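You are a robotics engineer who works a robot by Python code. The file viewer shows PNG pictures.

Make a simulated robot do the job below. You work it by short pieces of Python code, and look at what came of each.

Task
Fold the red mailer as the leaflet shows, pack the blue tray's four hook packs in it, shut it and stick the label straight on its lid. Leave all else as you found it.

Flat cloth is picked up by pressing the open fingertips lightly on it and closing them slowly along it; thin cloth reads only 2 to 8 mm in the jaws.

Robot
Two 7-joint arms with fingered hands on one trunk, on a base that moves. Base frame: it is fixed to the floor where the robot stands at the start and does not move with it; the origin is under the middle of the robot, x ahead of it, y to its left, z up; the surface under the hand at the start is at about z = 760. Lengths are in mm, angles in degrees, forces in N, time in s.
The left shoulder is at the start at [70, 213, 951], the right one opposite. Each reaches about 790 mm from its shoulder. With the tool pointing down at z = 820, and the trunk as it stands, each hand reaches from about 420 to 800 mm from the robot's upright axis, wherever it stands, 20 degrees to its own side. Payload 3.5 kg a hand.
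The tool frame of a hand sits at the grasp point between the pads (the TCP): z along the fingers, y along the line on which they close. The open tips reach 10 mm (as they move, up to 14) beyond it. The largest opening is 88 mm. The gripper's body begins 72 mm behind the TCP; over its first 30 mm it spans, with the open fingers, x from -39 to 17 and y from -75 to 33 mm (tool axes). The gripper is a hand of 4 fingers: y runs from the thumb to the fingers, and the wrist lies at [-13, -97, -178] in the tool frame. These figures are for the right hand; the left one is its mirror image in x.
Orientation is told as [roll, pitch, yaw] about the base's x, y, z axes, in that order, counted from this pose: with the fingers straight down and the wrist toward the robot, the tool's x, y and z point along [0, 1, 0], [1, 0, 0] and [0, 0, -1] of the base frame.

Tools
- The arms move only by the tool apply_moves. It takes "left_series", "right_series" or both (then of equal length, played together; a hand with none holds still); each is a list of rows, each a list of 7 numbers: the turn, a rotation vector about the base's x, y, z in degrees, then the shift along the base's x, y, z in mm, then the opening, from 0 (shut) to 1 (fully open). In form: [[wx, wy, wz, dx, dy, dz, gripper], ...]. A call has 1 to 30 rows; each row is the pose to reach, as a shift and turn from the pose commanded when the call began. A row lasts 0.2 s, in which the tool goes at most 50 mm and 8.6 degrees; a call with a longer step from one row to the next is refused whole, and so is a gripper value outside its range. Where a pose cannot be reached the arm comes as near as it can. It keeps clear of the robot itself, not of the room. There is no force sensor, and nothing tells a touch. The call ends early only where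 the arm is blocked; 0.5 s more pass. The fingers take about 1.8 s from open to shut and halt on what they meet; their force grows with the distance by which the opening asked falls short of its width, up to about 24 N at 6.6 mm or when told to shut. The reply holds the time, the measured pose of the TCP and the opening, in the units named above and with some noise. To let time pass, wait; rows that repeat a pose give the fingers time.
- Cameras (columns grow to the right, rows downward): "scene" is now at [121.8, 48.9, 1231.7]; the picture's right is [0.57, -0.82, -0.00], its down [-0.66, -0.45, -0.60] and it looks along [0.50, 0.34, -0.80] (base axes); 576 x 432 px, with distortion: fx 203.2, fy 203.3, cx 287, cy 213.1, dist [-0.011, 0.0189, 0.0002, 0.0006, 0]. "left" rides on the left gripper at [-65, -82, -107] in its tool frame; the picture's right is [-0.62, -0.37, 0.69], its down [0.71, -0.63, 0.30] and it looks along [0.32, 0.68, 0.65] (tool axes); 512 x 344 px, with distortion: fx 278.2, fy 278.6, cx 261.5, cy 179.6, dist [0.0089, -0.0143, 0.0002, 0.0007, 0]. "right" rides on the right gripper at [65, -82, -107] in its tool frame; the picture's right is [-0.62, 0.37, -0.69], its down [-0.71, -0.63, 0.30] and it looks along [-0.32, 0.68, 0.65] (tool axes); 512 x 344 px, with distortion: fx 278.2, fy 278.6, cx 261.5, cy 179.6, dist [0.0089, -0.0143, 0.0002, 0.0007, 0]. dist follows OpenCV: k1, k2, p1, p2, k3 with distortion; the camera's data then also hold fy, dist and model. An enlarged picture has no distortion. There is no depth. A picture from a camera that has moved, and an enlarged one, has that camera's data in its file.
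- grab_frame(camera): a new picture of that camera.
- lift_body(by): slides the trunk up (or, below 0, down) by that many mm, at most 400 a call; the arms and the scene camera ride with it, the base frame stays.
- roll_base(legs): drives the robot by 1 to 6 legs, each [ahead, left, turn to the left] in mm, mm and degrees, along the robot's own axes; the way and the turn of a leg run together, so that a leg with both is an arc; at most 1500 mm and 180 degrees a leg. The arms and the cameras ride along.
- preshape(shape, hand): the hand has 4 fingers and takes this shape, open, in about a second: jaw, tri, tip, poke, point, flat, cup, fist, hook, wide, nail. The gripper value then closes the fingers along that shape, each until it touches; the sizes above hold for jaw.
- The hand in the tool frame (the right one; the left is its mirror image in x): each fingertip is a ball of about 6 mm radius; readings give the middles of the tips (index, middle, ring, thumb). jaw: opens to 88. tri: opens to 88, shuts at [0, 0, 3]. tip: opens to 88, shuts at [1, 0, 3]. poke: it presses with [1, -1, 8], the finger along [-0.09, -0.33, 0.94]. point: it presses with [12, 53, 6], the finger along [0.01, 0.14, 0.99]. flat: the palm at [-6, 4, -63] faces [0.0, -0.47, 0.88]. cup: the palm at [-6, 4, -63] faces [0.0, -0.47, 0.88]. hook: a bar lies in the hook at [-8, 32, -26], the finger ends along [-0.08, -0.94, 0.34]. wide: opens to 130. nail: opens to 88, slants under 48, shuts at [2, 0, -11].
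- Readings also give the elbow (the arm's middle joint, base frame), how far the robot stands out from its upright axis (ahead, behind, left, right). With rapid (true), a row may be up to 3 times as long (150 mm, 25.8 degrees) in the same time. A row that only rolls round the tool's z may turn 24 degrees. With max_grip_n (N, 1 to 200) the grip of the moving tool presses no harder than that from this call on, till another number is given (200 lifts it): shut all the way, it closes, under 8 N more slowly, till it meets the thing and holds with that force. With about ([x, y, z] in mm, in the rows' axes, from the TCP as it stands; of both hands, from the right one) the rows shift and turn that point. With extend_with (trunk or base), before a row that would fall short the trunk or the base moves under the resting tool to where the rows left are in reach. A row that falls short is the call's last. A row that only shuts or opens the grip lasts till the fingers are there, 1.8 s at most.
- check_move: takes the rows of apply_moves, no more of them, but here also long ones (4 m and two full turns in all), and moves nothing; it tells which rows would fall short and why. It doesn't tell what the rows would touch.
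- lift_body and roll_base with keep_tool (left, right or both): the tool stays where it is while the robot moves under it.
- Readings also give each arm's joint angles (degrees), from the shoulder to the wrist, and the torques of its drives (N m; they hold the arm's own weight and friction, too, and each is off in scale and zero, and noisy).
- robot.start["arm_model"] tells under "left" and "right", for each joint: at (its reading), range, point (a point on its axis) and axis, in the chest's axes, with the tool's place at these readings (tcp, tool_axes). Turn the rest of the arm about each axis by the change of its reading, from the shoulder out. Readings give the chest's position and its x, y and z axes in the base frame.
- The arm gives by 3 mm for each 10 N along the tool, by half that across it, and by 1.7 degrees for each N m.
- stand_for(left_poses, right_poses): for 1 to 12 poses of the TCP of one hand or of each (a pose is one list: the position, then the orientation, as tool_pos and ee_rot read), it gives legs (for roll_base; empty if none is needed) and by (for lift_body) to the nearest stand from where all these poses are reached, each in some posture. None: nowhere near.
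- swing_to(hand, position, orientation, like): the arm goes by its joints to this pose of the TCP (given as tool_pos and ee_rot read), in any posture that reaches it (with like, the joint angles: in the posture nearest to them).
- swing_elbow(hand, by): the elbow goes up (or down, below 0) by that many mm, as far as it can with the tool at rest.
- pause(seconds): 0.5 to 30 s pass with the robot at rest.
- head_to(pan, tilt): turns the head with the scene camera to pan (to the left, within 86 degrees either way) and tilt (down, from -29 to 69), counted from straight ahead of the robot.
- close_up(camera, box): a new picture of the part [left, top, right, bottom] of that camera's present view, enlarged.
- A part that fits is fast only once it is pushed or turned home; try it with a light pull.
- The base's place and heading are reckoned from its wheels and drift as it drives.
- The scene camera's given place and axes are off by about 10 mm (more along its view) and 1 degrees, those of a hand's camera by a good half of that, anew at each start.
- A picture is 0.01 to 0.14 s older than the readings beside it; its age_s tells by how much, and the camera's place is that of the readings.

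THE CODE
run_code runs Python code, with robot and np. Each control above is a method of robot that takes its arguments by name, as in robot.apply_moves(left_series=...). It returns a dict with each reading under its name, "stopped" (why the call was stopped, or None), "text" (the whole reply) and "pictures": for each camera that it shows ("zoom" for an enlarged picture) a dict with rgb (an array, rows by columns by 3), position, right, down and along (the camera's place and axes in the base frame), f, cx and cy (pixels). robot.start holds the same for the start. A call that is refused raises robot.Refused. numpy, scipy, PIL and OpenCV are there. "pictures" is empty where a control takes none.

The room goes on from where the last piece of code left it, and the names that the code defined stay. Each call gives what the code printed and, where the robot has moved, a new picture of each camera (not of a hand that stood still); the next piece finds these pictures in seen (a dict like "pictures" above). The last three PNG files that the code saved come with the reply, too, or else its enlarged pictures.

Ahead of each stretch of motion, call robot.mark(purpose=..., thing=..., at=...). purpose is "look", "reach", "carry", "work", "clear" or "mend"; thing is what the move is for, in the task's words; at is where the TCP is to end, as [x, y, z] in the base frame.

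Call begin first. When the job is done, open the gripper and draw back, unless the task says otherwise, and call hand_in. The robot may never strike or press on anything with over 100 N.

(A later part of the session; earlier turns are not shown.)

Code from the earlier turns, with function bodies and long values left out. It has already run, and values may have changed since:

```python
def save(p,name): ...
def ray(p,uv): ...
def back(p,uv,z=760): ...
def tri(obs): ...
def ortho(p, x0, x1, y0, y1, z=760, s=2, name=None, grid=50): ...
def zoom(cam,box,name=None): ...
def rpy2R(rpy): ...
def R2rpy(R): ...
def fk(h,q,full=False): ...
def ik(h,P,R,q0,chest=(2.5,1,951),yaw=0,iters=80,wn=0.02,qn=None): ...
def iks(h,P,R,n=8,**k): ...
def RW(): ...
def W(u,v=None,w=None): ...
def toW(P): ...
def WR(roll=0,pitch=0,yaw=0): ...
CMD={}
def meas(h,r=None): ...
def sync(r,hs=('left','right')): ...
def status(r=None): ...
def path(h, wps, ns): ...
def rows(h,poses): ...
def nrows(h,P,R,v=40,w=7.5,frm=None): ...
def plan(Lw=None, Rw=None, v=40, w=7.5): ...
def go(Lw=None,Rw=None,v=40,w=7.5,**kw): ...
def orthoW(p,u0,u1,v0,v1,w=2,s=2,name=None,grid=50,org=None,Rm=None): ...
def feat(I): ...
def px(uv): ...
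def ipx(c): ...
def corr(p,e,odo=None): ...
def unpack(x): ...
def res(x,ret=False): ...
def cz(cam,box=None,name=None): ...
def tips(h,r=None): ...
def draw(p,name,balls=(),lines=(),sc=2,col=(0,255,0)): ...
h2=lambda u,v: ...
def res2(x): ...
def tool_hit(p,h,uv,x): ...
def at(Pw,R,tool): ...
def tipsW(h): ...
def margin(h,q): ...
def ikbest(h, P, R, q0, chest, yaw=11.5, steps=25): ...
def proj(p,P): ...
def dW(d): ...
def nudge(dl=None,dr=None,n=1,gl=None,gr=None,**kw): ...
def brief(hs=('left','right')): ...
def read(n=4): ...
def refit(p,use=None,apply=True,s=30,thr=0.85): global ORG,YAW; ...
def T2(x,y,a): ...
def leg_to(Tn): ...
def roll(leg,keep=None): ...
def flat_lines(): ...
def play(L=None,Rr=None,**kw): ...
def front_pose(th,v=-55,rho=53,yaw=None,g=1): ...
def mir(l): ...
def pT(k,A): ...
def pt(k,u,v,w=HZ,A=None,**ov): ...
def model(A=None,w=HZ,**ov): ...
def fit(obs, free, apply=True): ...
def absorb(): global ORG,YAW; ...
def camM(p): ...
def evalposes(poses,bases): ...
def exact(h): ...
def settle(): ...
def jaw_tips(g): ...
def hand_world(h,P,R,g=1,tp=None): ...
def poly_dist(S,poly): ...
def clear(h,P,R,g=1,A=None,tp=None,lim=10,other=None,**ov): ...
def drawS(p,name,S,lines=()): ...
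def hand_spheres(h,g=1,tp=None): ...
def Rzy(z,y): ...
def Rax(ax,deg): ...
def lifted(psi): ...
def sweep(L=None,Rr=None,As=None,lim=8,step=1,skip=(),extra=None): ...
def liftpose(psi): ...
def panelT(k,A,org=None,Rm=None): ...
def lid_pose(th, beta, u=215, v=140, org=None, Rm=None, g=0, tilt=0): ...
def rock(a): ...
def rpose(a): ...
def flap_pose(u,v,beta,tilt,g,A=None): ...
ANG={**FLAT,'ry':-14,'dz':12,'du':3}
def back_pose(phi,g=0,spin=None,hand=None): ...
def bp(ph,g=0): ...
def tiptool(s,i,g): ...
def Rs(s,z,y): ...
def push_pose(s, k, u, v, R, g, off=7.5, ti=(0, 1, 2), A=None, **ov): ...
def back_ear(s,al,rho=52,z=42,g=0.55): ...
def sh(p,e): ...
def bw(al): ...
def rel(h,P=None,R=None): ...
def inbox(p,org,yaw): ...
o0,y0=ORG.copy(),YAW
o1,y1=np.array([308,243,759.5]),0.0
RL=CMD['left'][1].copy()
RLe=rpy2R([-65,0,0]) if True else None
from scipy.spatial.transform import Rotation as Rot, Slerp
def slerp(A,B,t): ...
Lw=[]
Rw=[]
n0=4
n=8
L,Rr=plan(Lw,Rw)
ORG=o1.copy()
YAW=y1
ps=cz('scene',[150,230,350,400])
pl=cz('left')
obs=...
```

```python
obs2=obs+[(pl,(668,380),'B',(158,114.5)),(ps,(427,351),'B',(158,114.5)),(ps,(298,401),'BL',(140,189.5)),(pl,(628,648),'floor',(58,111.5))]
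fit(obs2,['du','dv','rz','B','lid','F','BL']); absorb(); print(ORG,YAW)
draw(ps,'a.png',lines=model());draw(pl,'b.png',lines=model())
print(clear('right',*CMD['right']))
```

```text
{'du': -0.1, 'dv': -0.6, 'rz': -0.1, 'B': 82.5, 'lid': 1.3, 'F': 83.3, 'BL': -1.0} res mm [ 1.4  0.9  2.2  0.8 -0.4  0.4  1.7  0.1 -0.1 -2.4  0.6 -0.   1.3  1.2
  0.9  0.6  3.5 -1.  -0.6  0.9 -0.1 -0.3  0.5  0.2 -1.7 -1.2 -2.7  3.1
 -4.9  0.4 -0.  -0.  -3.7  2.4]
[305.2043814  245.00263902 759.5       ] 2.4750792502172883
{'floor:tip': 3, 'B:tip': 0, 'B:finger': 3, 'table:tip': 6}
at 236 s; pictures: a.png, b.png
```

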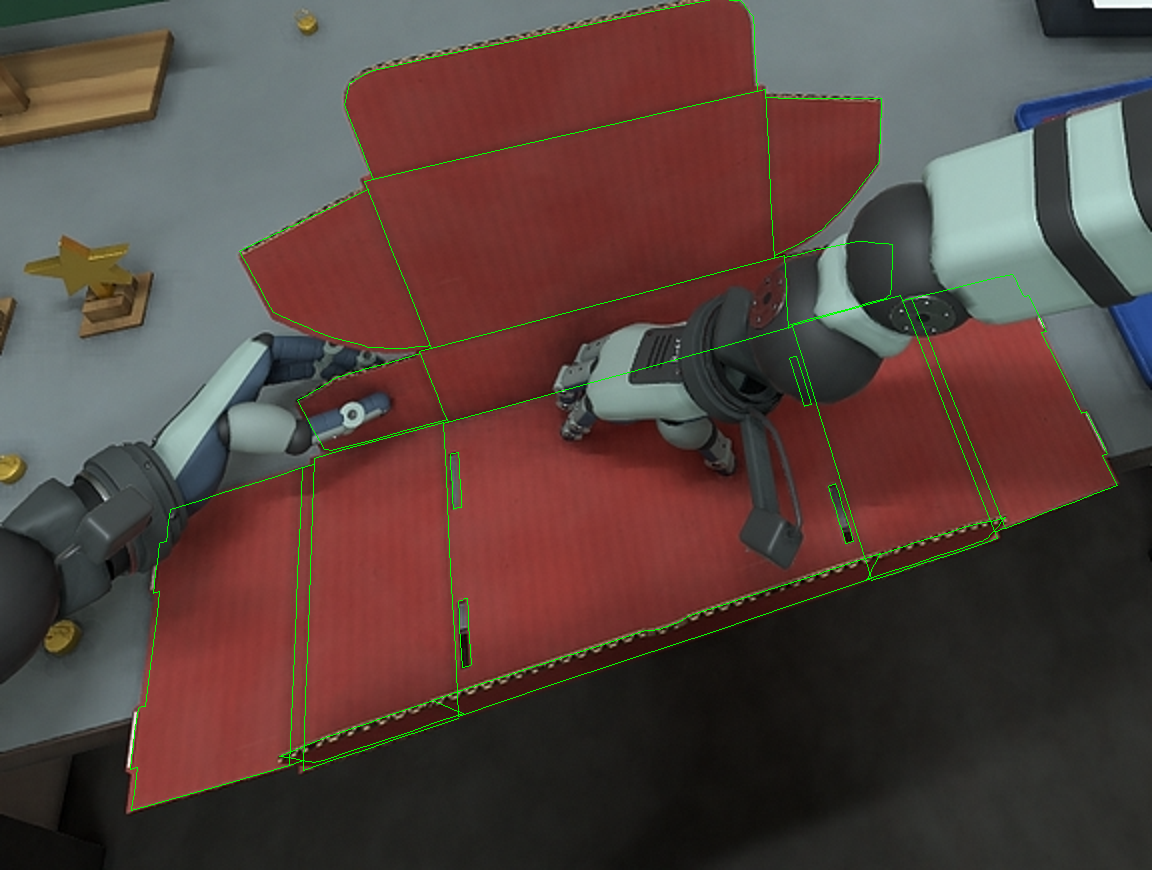

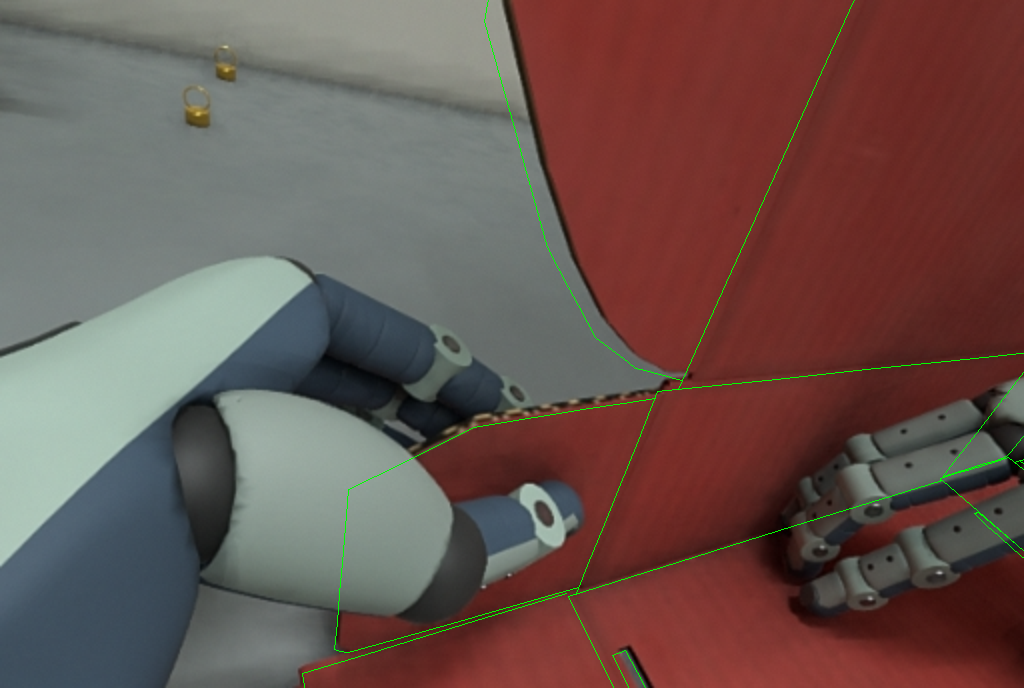

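```python
ANG['B']=85; ANG['lid']=0; ANG['BL']=0
Rh=WR(0,-1.3,61)
e0=back_ear(1,-3)
L,Rr=plan([(back_ear(1,-3,g=0.3)),e0],[(W(26.5,-5,8),Rh,1),(W(26.5,-5,2),Rh,1)],v=8)
print(len(L))
robot.mark(purpose='reach',thing='mailer floor and left back ear',at=[float(x) for x in W(26.5,-5,2)])
r=play(L,Rr)
r=settle(); status()
```

```text
5
t 238.1 stopped None chest [-106.2, 251.3, 1159.4]
left W [ 63.6 162.9  52. ] rpy [-65.   -0.1  -0.4] err [-0.3 -2.3  0.1] [-0.  -0.1 -0.4] w 47.9 jaw 
   q [57.0, 64.6, 69.7, 99.6, -23.5, -9.3, -41.9] tq [9.12, 3.78, 4.75, 1.89, -1.24, -0.27, -0.01] 
   tips [[-4.3, 30.2, 4.7], [8.6, 30.3, 2.7], [22.7, 29.8, -0.1], [-0.2, -31.2, 2.1]] elb [99.1, 715.3, 1071.5]
right W [28.2 -7.  11.2] rpy [-0.5 -2.  60.8] err [ 1.7 -2.   9.2] [ 0.4 -0.8 -0.2] w 80.1 jaw 
   q [87.2, 25.6, 55.2, 101.8, 15.4, 13.6, -88.9] tq [5.25, -2.5, 0.49, -0.42, 0.91, -0.32, -0.04] 
   tips [[4.9, 48.8, 1.6], [-8.7, 50.3, 4.5], [-23.3, 49.9, 0.0], [0.4, -50.5, 1.0]] elb [228.0, -77.9, 1127.8]
t 238.1 stopped None chest [-106.2, 251.3, 1159.4]
left W [ 64.  162.7  52.5] rpy [-65.   -0.   -0.2] err [ 0.1 -2.5  0.6] [ 0.  -0.  -0.2] w 47.9 jaw 
   q [57.0, 64.6, 69.7, 99.6, -23.5, -9.3, -41.9] tq [9.12, 3.78, 4.75, 1.89, -1.24, -0.27, -0.01] 
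   tips [[-4.3, 30.2, 4.7], [8.6, 30.3, 2.7], [22.7, 29.8, -0.1], [-0.2, -31.2, 2.1]] elb [99.1, 715.3, 1071.5]
right W [29.6 -6.6  9.6] rpy [-0.5 -1.8 60.5] err [ 3.1 -1.6  7.6] [ 0.2 -0.7 -0.5] w 80.1 jaw 
   q [87.2, 25.6, 55.2, 101.8, 15.4, 13.6, -88.9] tq [5.25, -2.5, 0.49, -0.42, 0.91, -0.32, -0.04] 
   tips [[4.9, 48.8, 1.6], [-8.7, 50.3, 4.5], [-23.3, 49.9, 0.0], [0.4, -50.5, 1.0]] elb [228.0, -77.9, 1127.8]
at 240 s; pictures: scene, left
```

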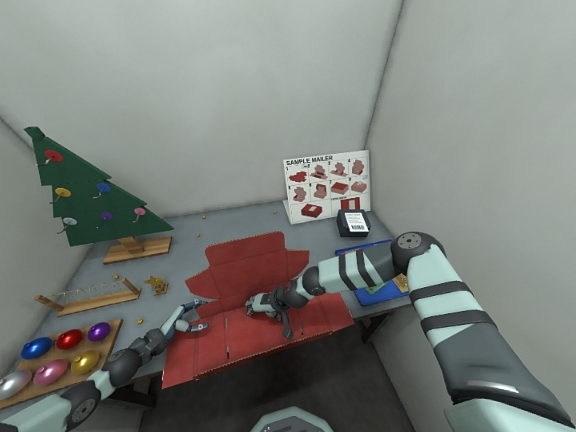

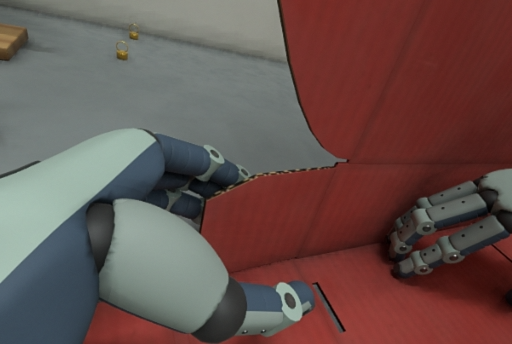

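```python
ANG['B']=86
Lw=[back_ear(1,al) for al in [10,22,35,48,60]]
L,Rr=plan(Lw,None,v=14); print(len(L))
robot.mark(purpose='work',thing='left back ear',at=[float(x) for x in back_ear(1,125)[0]])
r=play(L,Rr)
ps=cz('scene',[150,230,350,400]); draw(ps,'a.png',lines=model(BL=60))
```

```text
5
t 242.3 stopped None chest [-106.2, 251.6, 1159.3]
left W [ 13.8 150.9  54.9] rpy [-63.4  -0.5   0.9] err [-0.1 -0.1 -0.4] [ 0.   0.  -0.1] w 47.9 jaw 
   q [54.9, 68.8, 66.4, 111.3, -27.4, -1.6, -49.6] tq [6.68, 3.79, 3.7, 2.8, -0.87, -0.7, -0.01] 
   tips [[-4.4, 30.3, 3.4], [8.6, 30.3, 2.7], [22.7, 29.8, -0.1], [-0.2, -31.2, 2.1]] elb [73.0, 724.7, 1076.3]
right W [27.9 -6.2 11.8] rpy [-0.5 -2.  60.8] err [ 1.4 -1.2  9.8] [ 0.4 -0.8 -0.2] w 80.0 jaw 
   q [87.2, 25.5, 55.2, 101.8, 15.4, 13.8, -88.8] tq [5.27, -1.24, 0.08, -0.64, 0.9, -0.06, -0.18] 
   tips [[4.9, 48.8, 1.6], [-10.3, 50.7, 2.7], [-22.4, 49.9, 1.5], [0.6, -51.1, 0.0]] elb [228.0, -77.9, 1127.8]
at 243 s; pictures: scene, left, a.png
```

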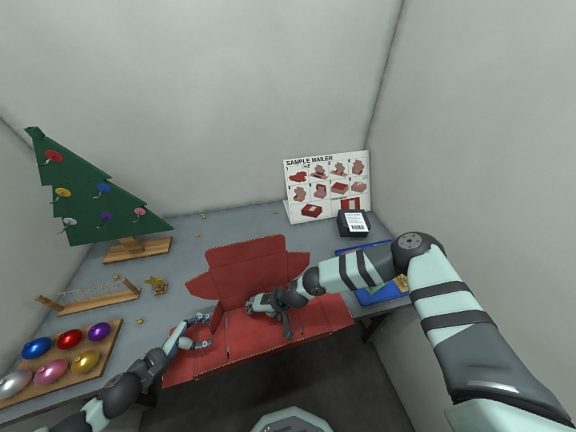

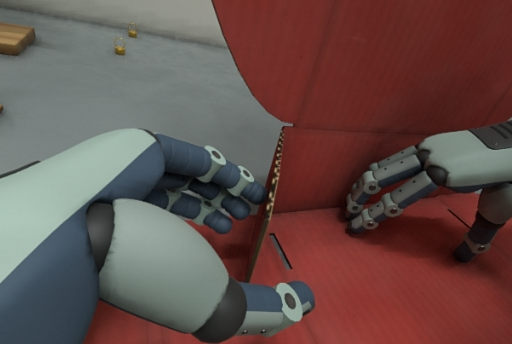

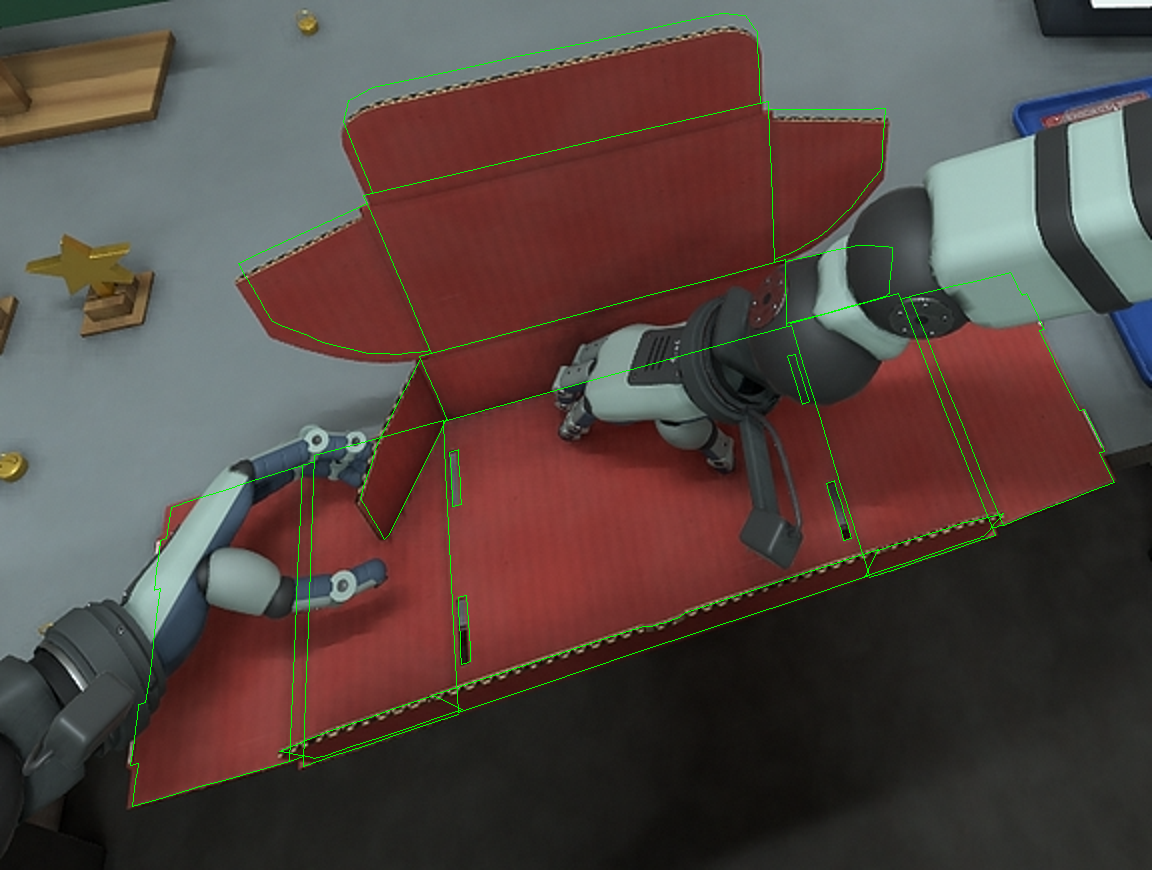

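```python
ANG['B']=87
Lw=[back_ear(1,al) for al in [75,90,103,115,126,126]]
L,Rr=plan(Lw,None,v=18); print(len(L))
r=play(L,Rr,quiet=True)
p1=cz('scene',[170,260,290,380]); draw(p1,'a.png',lines=model(BL=126))
e=back_ear(1,126)
Lw=[(W(0,115,54),e[1],0.55),(W(-3,140,57),e[1],0.55),(W(-10,165,62),e[1],0.55)]
L,Rr=plan(Lw,None,v=28)
robot.mark(purpose='clear',thing='left back ear',at=[float(x) for x in Lw[-1][0]])
r=play(L,Rr)
p2=cz('scene',[170,260,290,380]); draw(p2,'b.png',lines=model(BL=86))
```

```text
6
t 249.9 stopped None chest [-107.4, 251.6, 1159.8]
left W [ -8.2 162.8  59.7] rpy [-56.1  -1.7   1.7] err [ 1.8 -2.2 -2.3] [-0.2 -0.3 -0.4] w 48.9 jaw 
   q [58.9, 74.3, 62.3, 119.9, -24.9, 6.0, -57.0] tq [6.79, 3.84, 4.04, 2.77, -1.0, -0.29, 0.06] 
   tips [[-6.5, 30.3, 4.0], [8.6, 30.3, 2.7], [22.7, 29.8, -0.1], [-0.2, -31.2, 2.1]] elb [55.9, 739.3, 1095.3]
right W [28.1 -5.5 11.6] rpy [-0.5 -2.  60.9] err [ 1.6 -0.5  9.6] [ 0.4 -0.8 -0.1] w 80.0 jaw 
   q [87.1, 25.5, 55.2, 101.6, 15.3, 13.3, -89.1] tq [6.01, -0.64, 0.27, -0.85, 1.28, 0.12, -0.04] 
   tips [[4.9, 48.8, 1.6], [-8.3, 50.2, 2.8], [-22.7, 50.1, -0.8], [0.6, -51.1, 0.0]] elb [230.9, -76.3, 1134.0]
at 251 s; pictures: scene, left, a.png, b.png
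```

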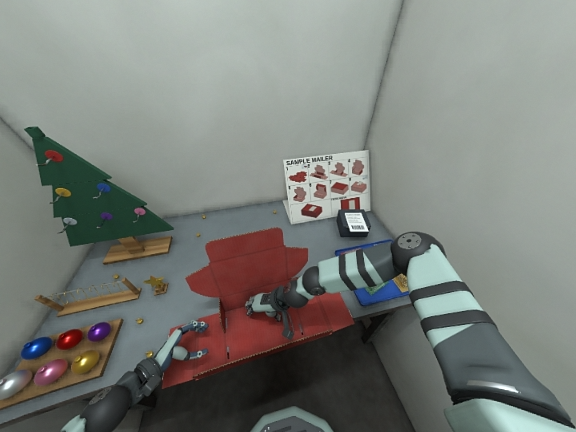

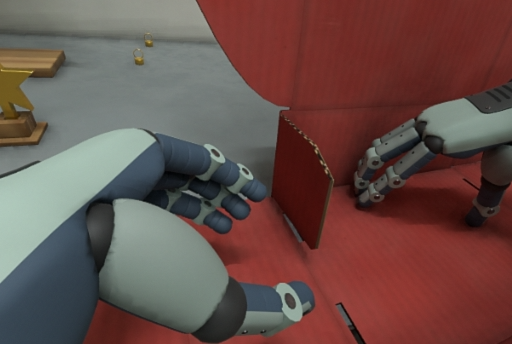

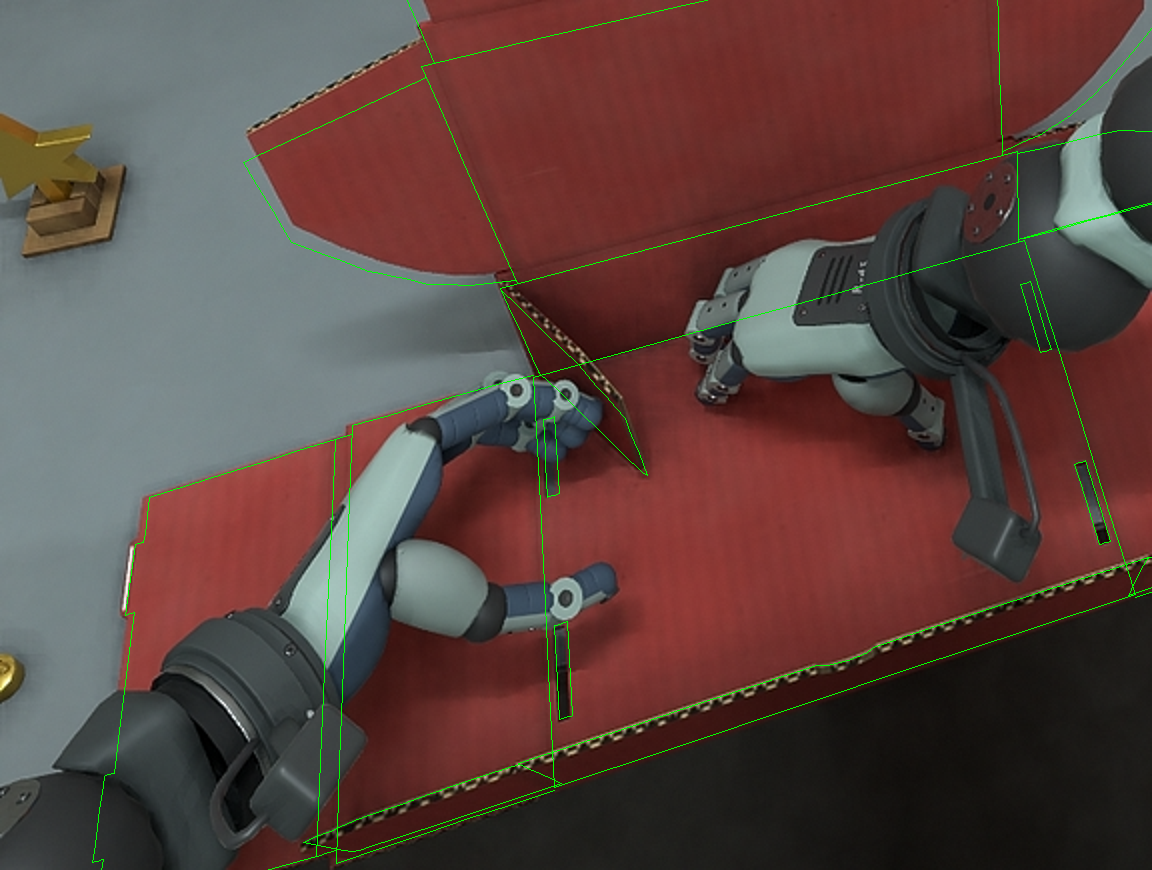

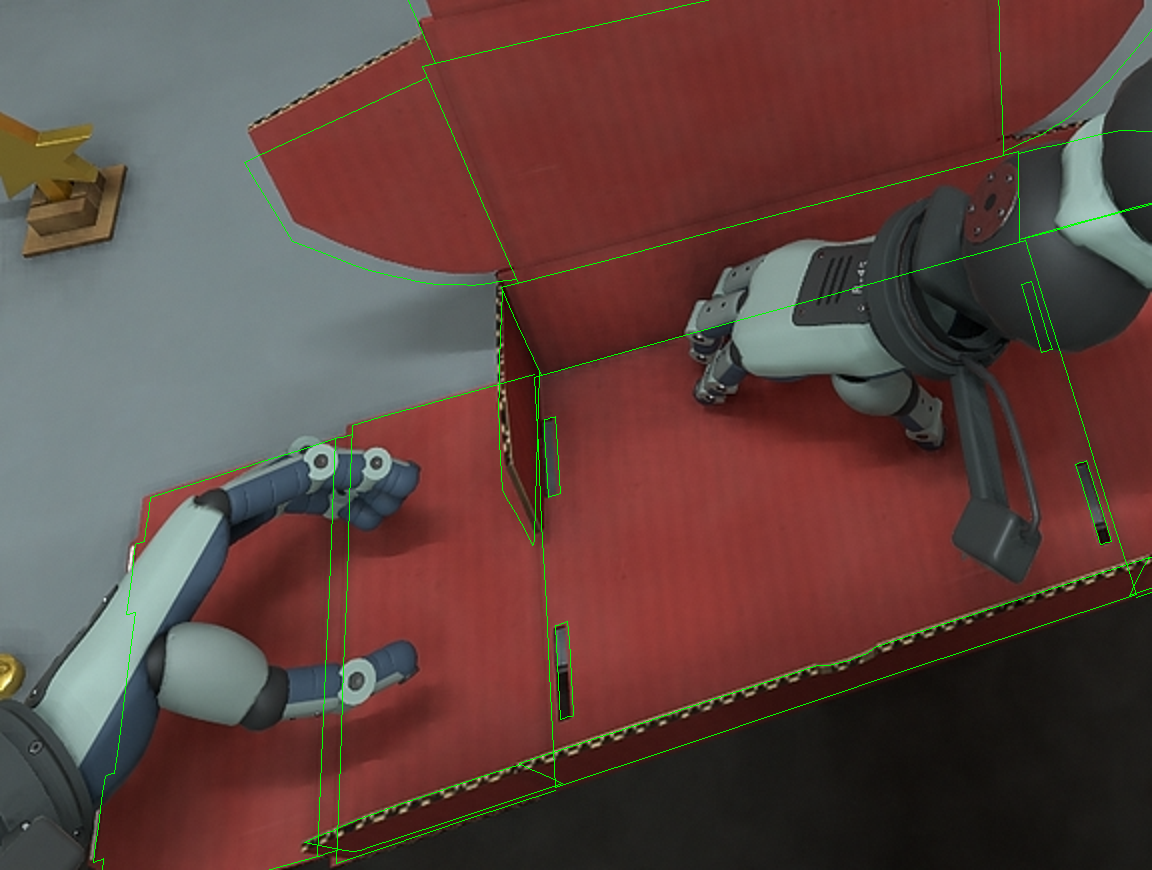

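```python
ANG['BL']=88; ANG['B']=82.5
fit([(p2,(510,459),'BL',(140,189.5)),(p2,(539,530),'BL',(84,188)),(p2,(250,128),'LL',(282,177.5)),(p2,(498,272),'B',(158,114.5))],['BL','B','lid'])
def front_ear(s,al,rho=50,z=50,g=0.55,F=86):
    R=back_ear(s,min(al,100))[1]
    k='FL' if s>0 else 'FR'
    return push_pose(s,k,-79-z,s*(114.5+rho),R,g,ti=(3,),**{k:al,'F':F})
for al in [0,20,40,66,90,110,125]:
    g=np.interp(al,[0,80,110],[0.55,0.55,0.12])
    o=front_ear(1,al,g=g); print(al,rel('left',o[0],o[1]),g,clear('left',o[0],o[1],g,FL=al,F=86,lim=14))
```

```text
{'BL': 89.4, 'B': 80.8, 'lid': 3.1} res mm [-0.4  0.7  0.5 -0.2 -0.3 -0.   1.5 -0.9]
0 (array([-59.3, 167.6,  52.3]), array([-65.,   0.,   0.])) 0.55 {'FL:tip': 0, 'FL:finger': 7}
20 (array([-41.8, 167.3,  53.6]), array([-64.5,  -0.2,   0.3])) 0.55 {'FL:tip': 0}
40 (array([-25.6, 161. ,  54.9]), array([-63.9,  -0.3,   0.7])) 0.55 {'FL:tip': 0}
66 (array([ -9.4, 145.3,  56.2]), array([-62.7,  -0.6,   1.1])) 0.55 {'FL:tip': 0}
90 (array([ -8.2, 125.8,  57. ]), array([-59.9,  -0.8,   1.4])) 0.40666666666666673 {'FL:tip': 0, 'BL:tip': -2}
110 (array([-21. , 107.7,  56.8]), array([-58.7,  -1. ,   1.6])) 0.12 {'FL:tip': 0, 'BL:tip': 6, 'BL:finger': 7}
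125 (array([-25.3,  95.2,  56.5]), array([-58.7,  -1. ,   1.6])) 0.12 {'FL:tip': 0, 'FL:finger': 9, 'BL:tip': 6, 'BL:finger': 6}
at 251 s; pictures: none, as the robot has not moved
```

```python
ANG['B']=82; ANG['lid']=1.5
def front_ear(s,al,rho=53,z=48,F=86):
    g=float(np.interp(al,[0,70,100],[0.36,0.32,0.08]))
    R0=back_ear(s,66)[1]
    yw=np.interp(al,[0,60,126],[0,12,5])
    R=Rax(np.array([0,0,1.]),s*yw)@R0
    k='FL' if s>0 else 'FR'
    o=push_pose(s,k,-79-z,s*(114.5+rho),R,g,ti=(3,),**{k:al,'F':F})
    return (o[0],o[1],g)
for al in [0,20,40,55,70,80,90,100,110,126]:
    o=front_ear(1,al); print(al,rel('left',o[0],o[1]),o[2],clear('left',*o,FL=al,F=86,lim=14))
e=front_ear(1,-8,F=83)
Lw=[(W(-28,190,72),slerp(CMD['left'][1],e[1],0.4),0.45),(W(-58,203,72),e[1],0.38),(W(-76,192,60),e[1],0.36),e]
L,Rr=plan(Lw,None,v=35); sweep(L,None)
```

```text
0 (array([-67.4, 171.2,  50.8]), array([-62.7,  -0.6,   1.1])) 0.36 {'FL:tip': 0, 'FL:finger': 10}
20 (array([-49.7, 172.1,  52.1]), array([-62.7,  -0.6,   5.1])) 0.3485714285714286 {'FL:tip': 0}
40 (array([-33.4, 166.5,  53.3]), array([-62.7,  -0.6,   9.1])) 0.33714285714285713 {'FL:tip': 0}
55 (array([-23.4, 158.7,  54. ]), array([-62.7,  -0.6,  12.1])) 0.32857142857142857 {'FL:tip': 0}
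70 (array([-15.6, 147.2,  54.6]), array([-62.7,  -0.6,  12. ])) 0.32 {'FL:tip': 0}
80 (array([-15.2, 137.5,  54.8]), array([-62.7,  -0.6,  11. ])) 0.24 {'FL:tip': 0}
90 (array([-16.4, 127.4,  54.8]), array([-62.7,  -0.6,   9.9])) 0.16 {'FL:tip': 0, 'BL:tip': 9}
100 (array([-19.1, 117.2,  54.7]), array([-62.7,  -0.6,   8.9])) 0.08 {'FL:tip': 0, 'BL:tip': 11}
110 (array([-20.2, 107.7,  54.6]), array([-62.7,  -0.6,   7.8])) 0.08 {'FL:tip': 0, 'FL:finger': 13, 'BL:tip': 8, 'BL:finger': 10}
126 (array([-25.1,  93.4,  54.3]), array([-62.7,  -0.6,   6.1])) 0.08 {'FL:tip': 0, 'FL:finger': 7, 'BL:tip': 6, 'BL:finger': 6}
4 rows; closest (mm,row): {'r floor:tip': (-7, 0), 'r B:tip': (1, 0), 'r B:finger': (4, 0), 'r table:tip': (-6, 0), 'l FL:tip': (5, 2)}
at 251 s; pictures: none, as the robot has not moved
```

```python
e=front_ear(1,-8,F=83)
Lw=[(W(-28,192,74),slerp(CMD['left'][1],e[1],0.4),0.45),(W(-58,206,75),e[1],0.38),(W(-77,196,62),e[1],0.36),e]
L,Rr=plan(Lw,None,v=36)
robot.mark(purpose='reach',thing='left front ear',at=[float(x) for x in e[0]])
r=play(L,Rr,quiet=True)
Lw=[front_ear(1,al) for al in [5,18,30,43,55]]
L,Rr=plan(Lw,None,v=15)
robot.mark(purpose='work',thing='left front ear',at=[float(x) for x in front_ear(1,126)[0]])
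r=play(L,Rr)
p1=cz('scene',[170,280,290,400]); draw(p1,'a.png',lines=model(FL=55,F=86))
```

```text
t 255.2 stopped None chest [-107.4, 251.7, 1159.5]
left W [-24.1 158.5  52.9] rpy [-63.   -0.6  11.9] err [-0.7 -0.2 -1.1] [-0.3 -0.1 -0.2] w 28.7 jaw 
   q [47.9, 69.8, 60.5, 120.8, -44.3, 10.3, -58.5] tq [6.67, 4.95, 3.71, 3.79, -1.33, -0.42, 0.04] 
   tips [[-5.0, 21.7, 3.3], [8.7, 20.7, 3.2], [23.2, 20.9, -0.1], [1.8, -22.4, 3.3]] elb [57.6, 727.6, 1065.5]
right W [28.4 -5.4 11.5] rpy [-0.5 -2.  61.2] err [ 1.9 -0.4  9.5] [ 0.4 -0.8  0.2] w 79.8 jaw 
   q [87.2, 25.4, 55.2, 101.5, 15.5, 13.2, -89.0] tq [5.66, -0.38, -0.16, -0.9, 1.03, 0.15, 0.0] 
   tips [[4.9, 48.8, 1.6], [-8.3, 50.2, 2.8], [-22.7, 50.1, -0.8], [0.6, -51.1, 0.0]] elb [231.2, -72.8, 1130.2]
at 256 s; pictures: scene, left, a.png
```

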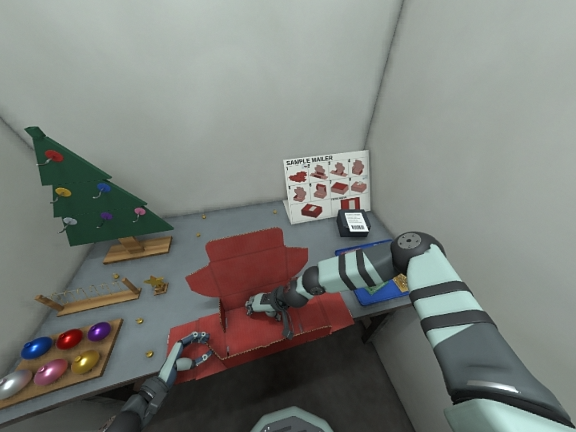

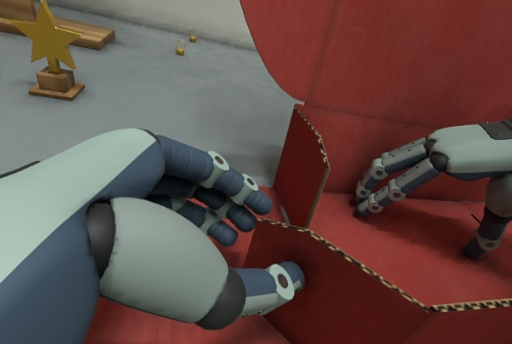

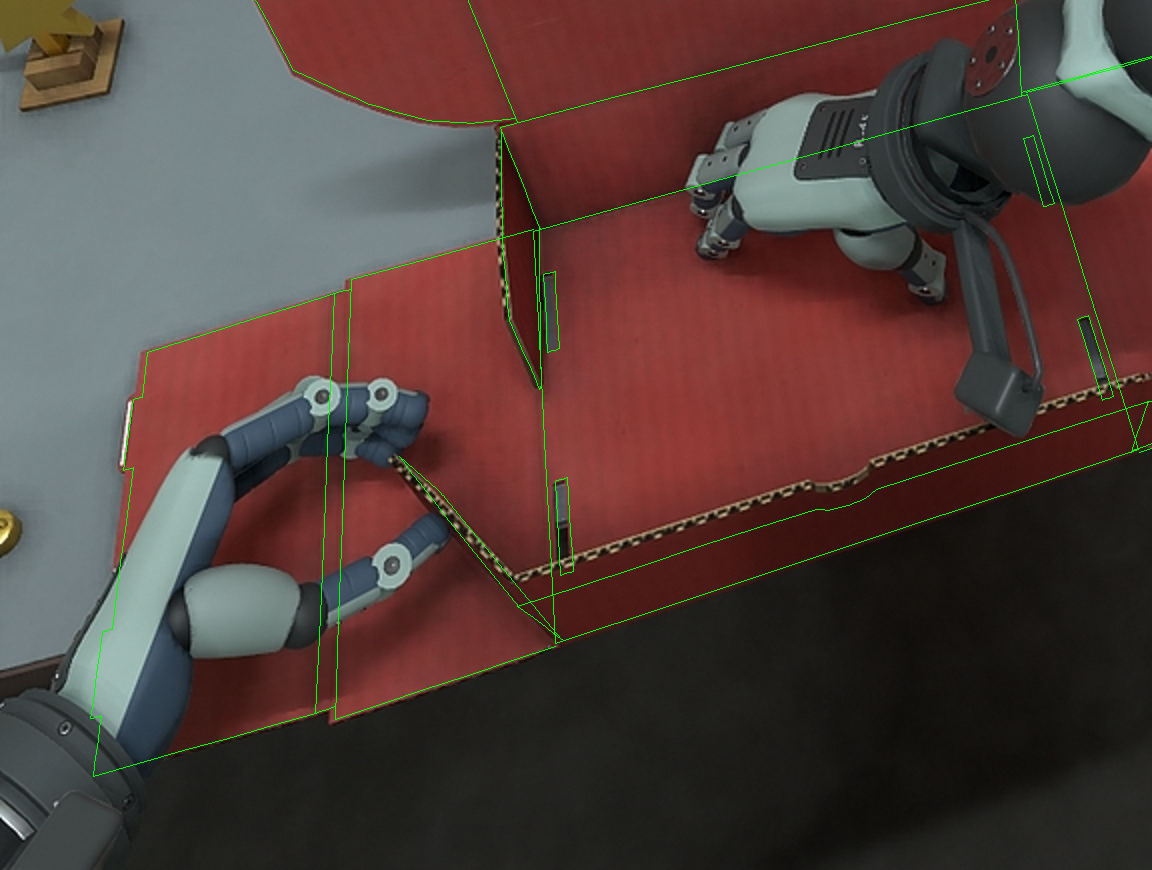

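```python
Lw=[front_ear(1,al,F=f) for al,f in [(68,90),(80,90),(90,89),(100,88),(112,87),(126,86),(126,86)]]
L,Rr=plan(Lw,None,v=18)
r=play(L,Rr,quiet=True)
p1=cz('scene',[170,280,290,400]); draw(p1,'a.png',lines=model(FL=126,F=86))
e=Lw[-1]
Lw=[(W(-22,115,56),e[1],0.08),(W(-22,140,62),e[1],0.1),(W(-22,160,80),e[1],0.2)]
L,Rr=plan(Lw,None,v=30)
robot.mark(purpose='clear',thing='left front ear',at=[float(x) for x in Lw[-1][0]])
r=play(L,Rr)
p2=cz('scene',[170,280,290,400]); draw(p2,'b.png',lines=model(FL=88,F=84))
```

```text
t 263.2 stopped None chest [-106.1, 252.5, 1160.1]
left W [-22.7 158.2  79.8] rpy [-62.7  -0.6   6. ] err [-0.7 -1.8 -0.2] [ 0.  -0.  -0.1] w 15.8 jaw 
   q [55.2, 75.6, 61.0, 124.2, -33.3, 6.0, -56.0] tq [5.8, 4.93, 3.65, 2.96, -0.98, -0.41, 0.03] 
   tips [[-5.5, 15.6, 3.5], [8.7, 14.9, 3.2], [23.1, 15.0, 0.9], [1.5, -15.3, 2.4]] elb [47.5, 740.4, 1093.3]
right W [28.4 -5.3 11.2] rpy [-0.3 -1.6 61.2] err [ 1.9 -0.3  9.2] [ 0.1 -0.4  0.2] w 78.9 jaw 
   q [87.4, 25.3, 55.3, 101.5, 15.9, 13.1, -88.7] tq [5.97, -0.85, -0.05, -1.04, 1.13, 0.2, 0.09] 
   tips [[4.9, 48.8, 1.6], [-8.3, 50.2, 2.8], [-22.7, 50.1, -0.8], [0.5, -50.0, 0.2]] elb [234.7, -75.5, 1130.6]
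at 264 s; pictures: scene, left, a.png, b.png
```

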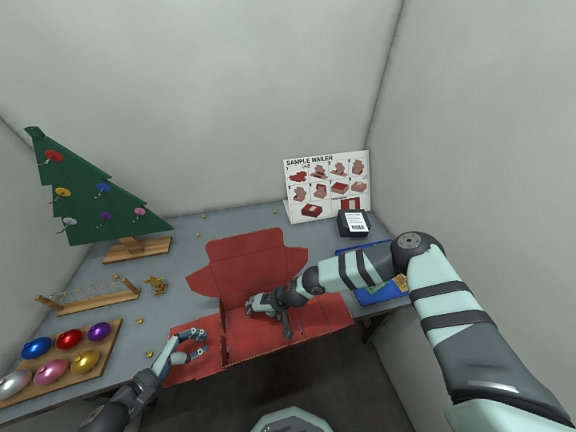

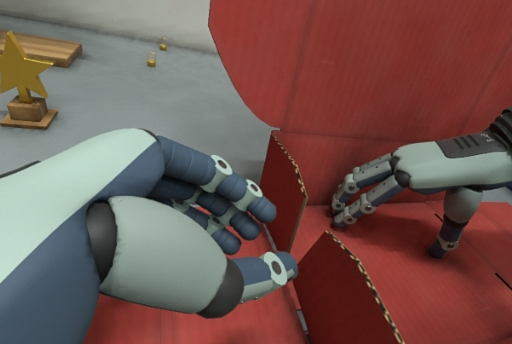

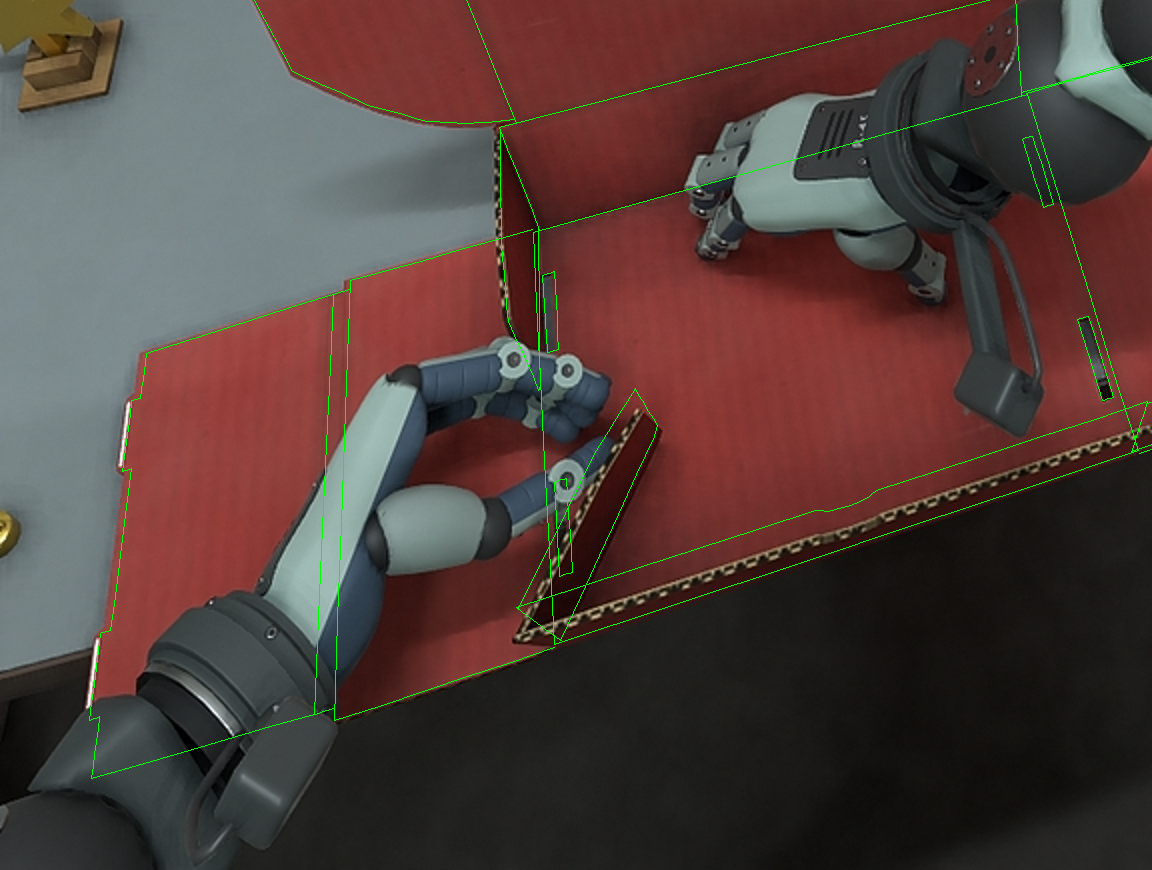

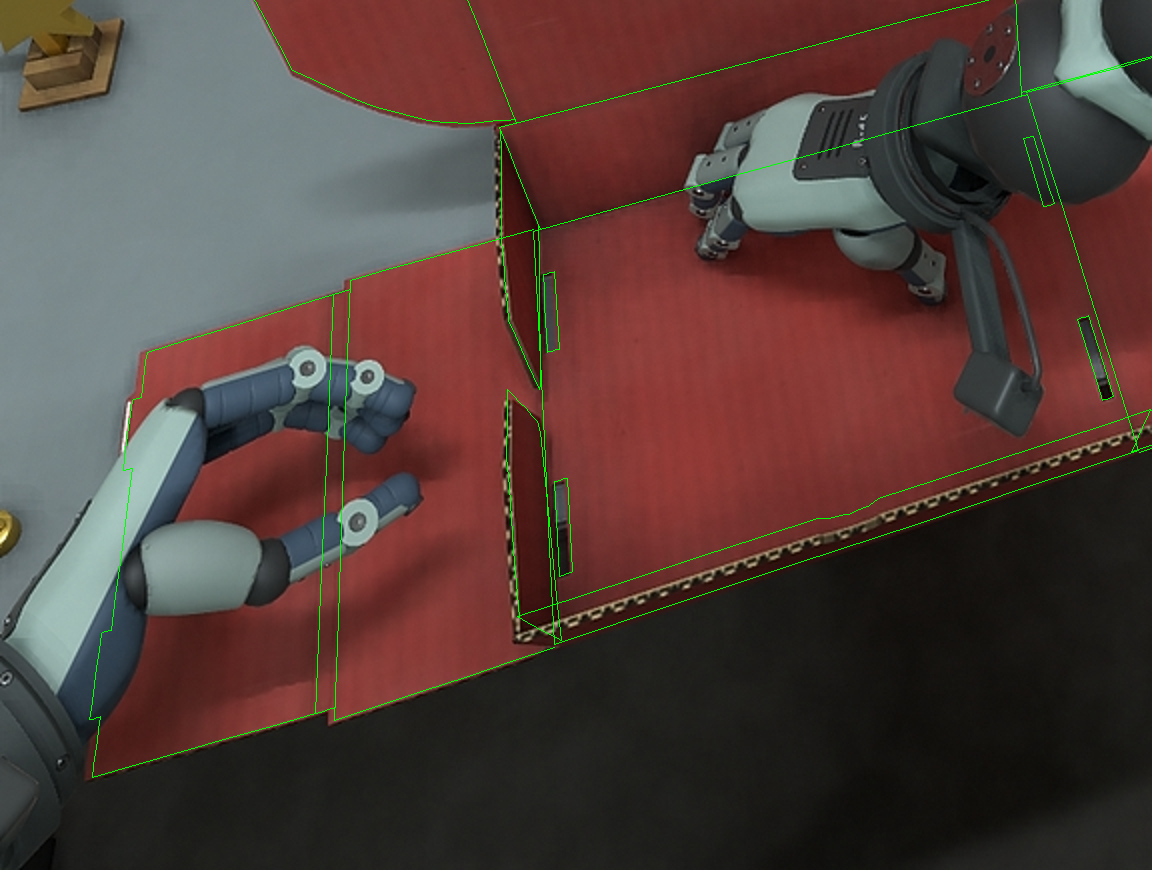

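```python
ANG['FL']=88;ANG['F']=80
fit([(p2,(508,402),'FL',(-141,189.5)),(p2,(518,637),'F',(-158,114.5)),(p2,(541,423),'FL',(-84,188)),(p2,(566,574),'floor',(-58,111.5)),(p2,(550,273),'floor',(58,111.5)),(p2,(1106,399),'floor',(-58,-111.5))],['FL','F','du','dv','rz']); absorb(); print(ORG,YAW)
RhL=WR(0,-1.3,-61); eR=back_ear(-1,-4)
R0L=CMD['left'][1]; R0R=CMD['right'][1]
Lw=[(W(-20,165,100),slerp(R0L,RhL,0.15),0.35),(W(-10,130,128),slerp(R0L,RhL,0.45),0.6),(W(5,70,128),slerp(R0L,RhL,0.8),0.9),(W(16,20,90),RhL,1),(W(23,5,35),RhL,1),(W(24,5,13),RhL,1)]
Rw=[(W(22,-12,35),slerp(R0R,eR[1],0.05),1),(W(15,-85,70),slerp(R0R,eR[1],0.4),0.85),(W(20,-165,75),slerp(R0R,eR[1],0.8),0.65),(W(40,-208,62),eR[1],0.55),(W(64,-203,54),eR[1],0.55),eR]
L,Rr=plan(Lw,Rw,v=40); sweep(L,Rr,lim=15)
r=play(L,Rr,check=True)
```

```text
{'FL': 89.3, 'F': 79.3, 'du': 0.3, 'dv': 0.2, 'rz': 0.0} res mm [ 0.3 -1.4  0.2  0.7 -0.9 -0.4  0.2  0.1 -0.5  0.6  0.6  0.2]
[305.51453165 245.23791287 759.5       ] 2.482920055271932
18 rows; closest (mm,row): {'r floor:tip': (7, 0), 'r B:tip': (5, 0), 'r B:finger': (8, 0), 'r table:tip': (10, 0), 'r lid:tip': (11, 3), 'r lid:finger': (11, 3), 'r BR:tip': (3, 16), 'r LR:tip': (12, 7), 'r LR:finger': (12, 7), 'r BR:finger': (7, 17), 'l B:tip': (5, 17), 'l B:finger': (8, 17), 'l floor:tip': (2, 17), 'l table:tip': (5, 17)}
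every row is in reach
left fingertips at the last pose, as now bent (base frame): [[333.0, 235.0, 770.0], [345.0, 242.0, 770.0], [356.0, 250.0, 773.0], [322.0, 264.0, 769.0]]
right fingertips at the last pose, as now bent (base frame): [[429.0, 88.0, 813.0], [430.0, 83.0, 800.0], [431.0, 74.0, 788.0], [330.0, 79.0, 809.0]]
at 267 s; pictures: scene
```

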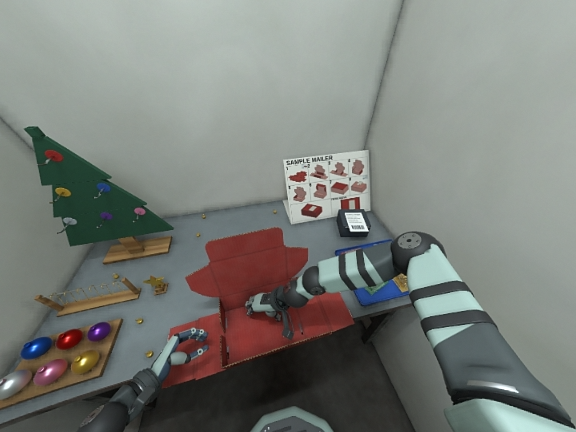

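```python
Rw=[(W(19,-12,35),slerp(R0R,eR[1],0.05),1),(W(8,-85,68),slerp(R0R,eR[1],0.4),0.85),(W(14,-165,70),slerp(R0R,eR[1],0.8),0.65),(W(40,-212,62),eR[1],0.55),(W(66,-205,54),eR[1],0.55),back_ear(-1,-6)]
L,Rr=plan(Lw,Rw,v=40)
robot.mark(purpose='reach',thing='mailer floor and right back ear',at=[float(x) for x in Rw[-1][0]])
r=play(L,Rr,quiet=True)
L,Rr=plan([(W(25,5,7),RhL,1),(W(25,5,2),RhL,1)],[back_ear(-1,-4),back_ear(-1,-3)],v=8)
r=play(L,Rr)
p1=cz('scene',[190,235,370,385]); draw(p1,'a.png',lines=model())
```

```text
t 273.7 stopped None chest [-104.9, 250.9, 1163.5]
left W [25.5  1.9 11.1] rpy [  0.1  -2.2 -61.1] err [ 0.5 -3.1  9.1] [-0.7 -0.5 -0.1] w 80.6 jaw 
   q [77.1, 31.1, 68.7, 104.4, 23.7, 22.5, -90.8] tq [7.98, 0.64, 1.29, -0.28, 0.85, 0.26, -0.11] 
   tips [[-5.2, 48.8, 3.7], [8.8, 47.9, 2.7], [22.3, 49.8, 0.4], [0.5, -52.8, 1.4]] elb [226.7, 589.0, 1094.7]
right W [  67.2 -167.1   49.5] rpy [65.   0.1  0. ] err [ 0.5 -2.  -1.5] [0.  0.1 0. ] w 49.1 jaw 
   q [63.0, 57.9, 65.7, 89.2, -21.3, -18.3, -37.9] tq [9.31, 2.99, 5.15, 0.51, -1.15, -0.33, 0.07] 
   tips [[5.2, 30.2, 3.4], [-9.2, 30.4, 3.1], [-23.3, 31.1, -0.2], [0.3, -31.0, 2.5]] elb [103.1, -203.3, 1073.3]
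at 275 s; pictures: scene, right, left, a.png
```

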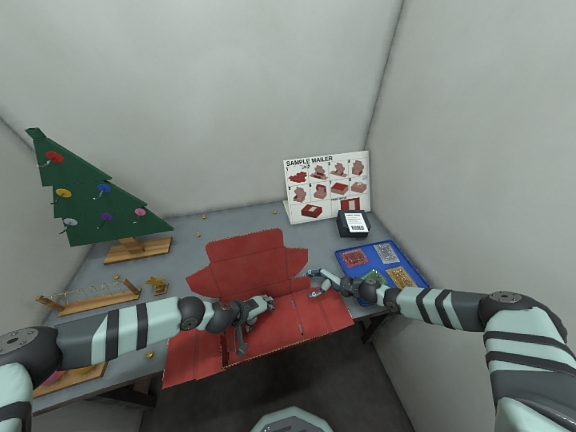

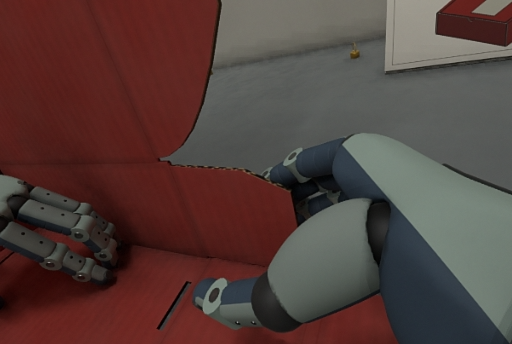

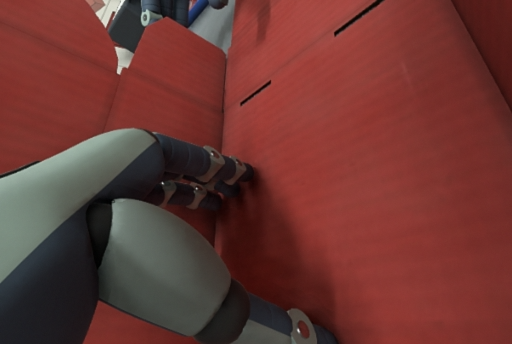

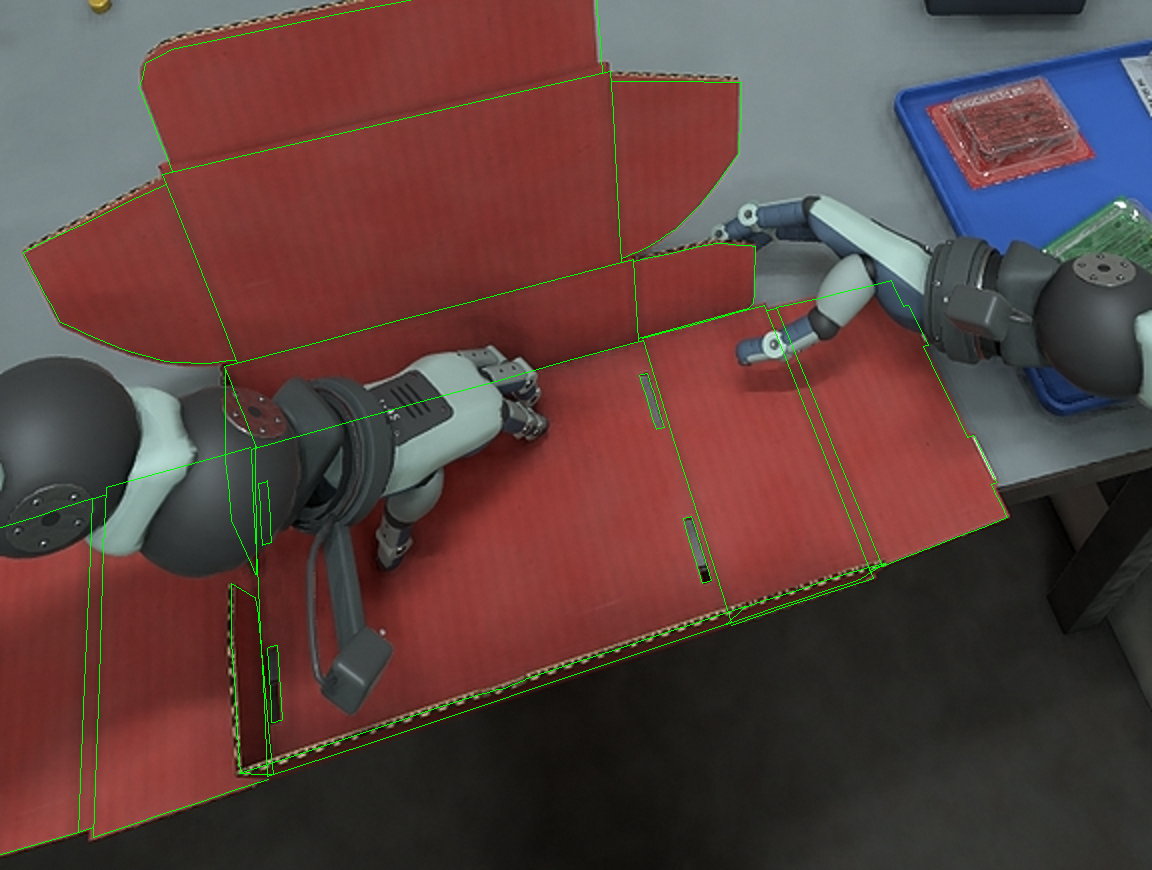

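```python
ANG['B']=86; ANG['lid']=0
Lw=[back_ear(-1,al) for al in [10,22,35,48,60]]
ANG['B']=87
Lw+=[back_ear(-1,al) for al in [75,90,103,115,125,125]]
L,Rr=plan(None,Lw,v=18)
robot.mark(purpose='work',thing='right back ear',at=[float(x) for x in Lw[-1][0]])
r=play(L,Rr,quiet=True)
e=Lw[-1]
Lw=[(W(0,-115,54),e[1],0.55),(W(-3,-140,57),e[1],0.55),(W(-10,-165,62),e[1],0.55)]
L,Rr=plan(None,Lw,v=28)
robot.mark(purpose='clear',thing='right back ear',at=[float(x) for x in Lw[-1][0]])
r=play(L,Rr)
ANG['B']=82; ANG['lid']=1.5; ANG['BR']=89
p2=cz('scene',[240,250,360,370]); draw(p2,'b.png',lines=model())
```

```text
t 280.7 stopped None chest [-105.8, 250.2, 1159.2]
left W [25.8  0.7 11.2] rpy [  0.2  -2.  -61.1] err [ 0.8 -4.3  9.2] [-0.5 -0.5 -0.1] w 78.6 jaw 
   q [77.8, 31.1, 69.0, 104.5, 24.6, 22.1, -89.9] tq [6.51, 1.22, 0.27, 0.15, 1.45, -0.03, -0.06] 
   tips [[-5.2, 48.8, 3.7], [9.5, 48.5, 3.0], [22.3, 49.8, 0.4], [-0.1, -50.4, 1.2]] elb [231.2, 586.0, 1093.2]
right W [  -9.8 -167.7   60. ] rpy [55.9 -1.2 -2.2] err [ 0.2 -2.7 -2. ] [-0.1  0.2 -0.1] w 48.9 jaw 
   q [67.8, 71.5, 58.8, 113.6, -18.0, -2.3, -52.7] tq [7.08, 2.85, 4.72, 1.48, -1.04, -0.4, 0.04] 
   tips [[5.6, 31.6, 3.1], [-9.2, 30.4, 3.1], [-23.3, 31.1, -0.2], [0.3, -31.0, 2.5]] elb [55.8, -238.5, 1101.5]
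at 282 s; pictures: scene, right, b.png
```

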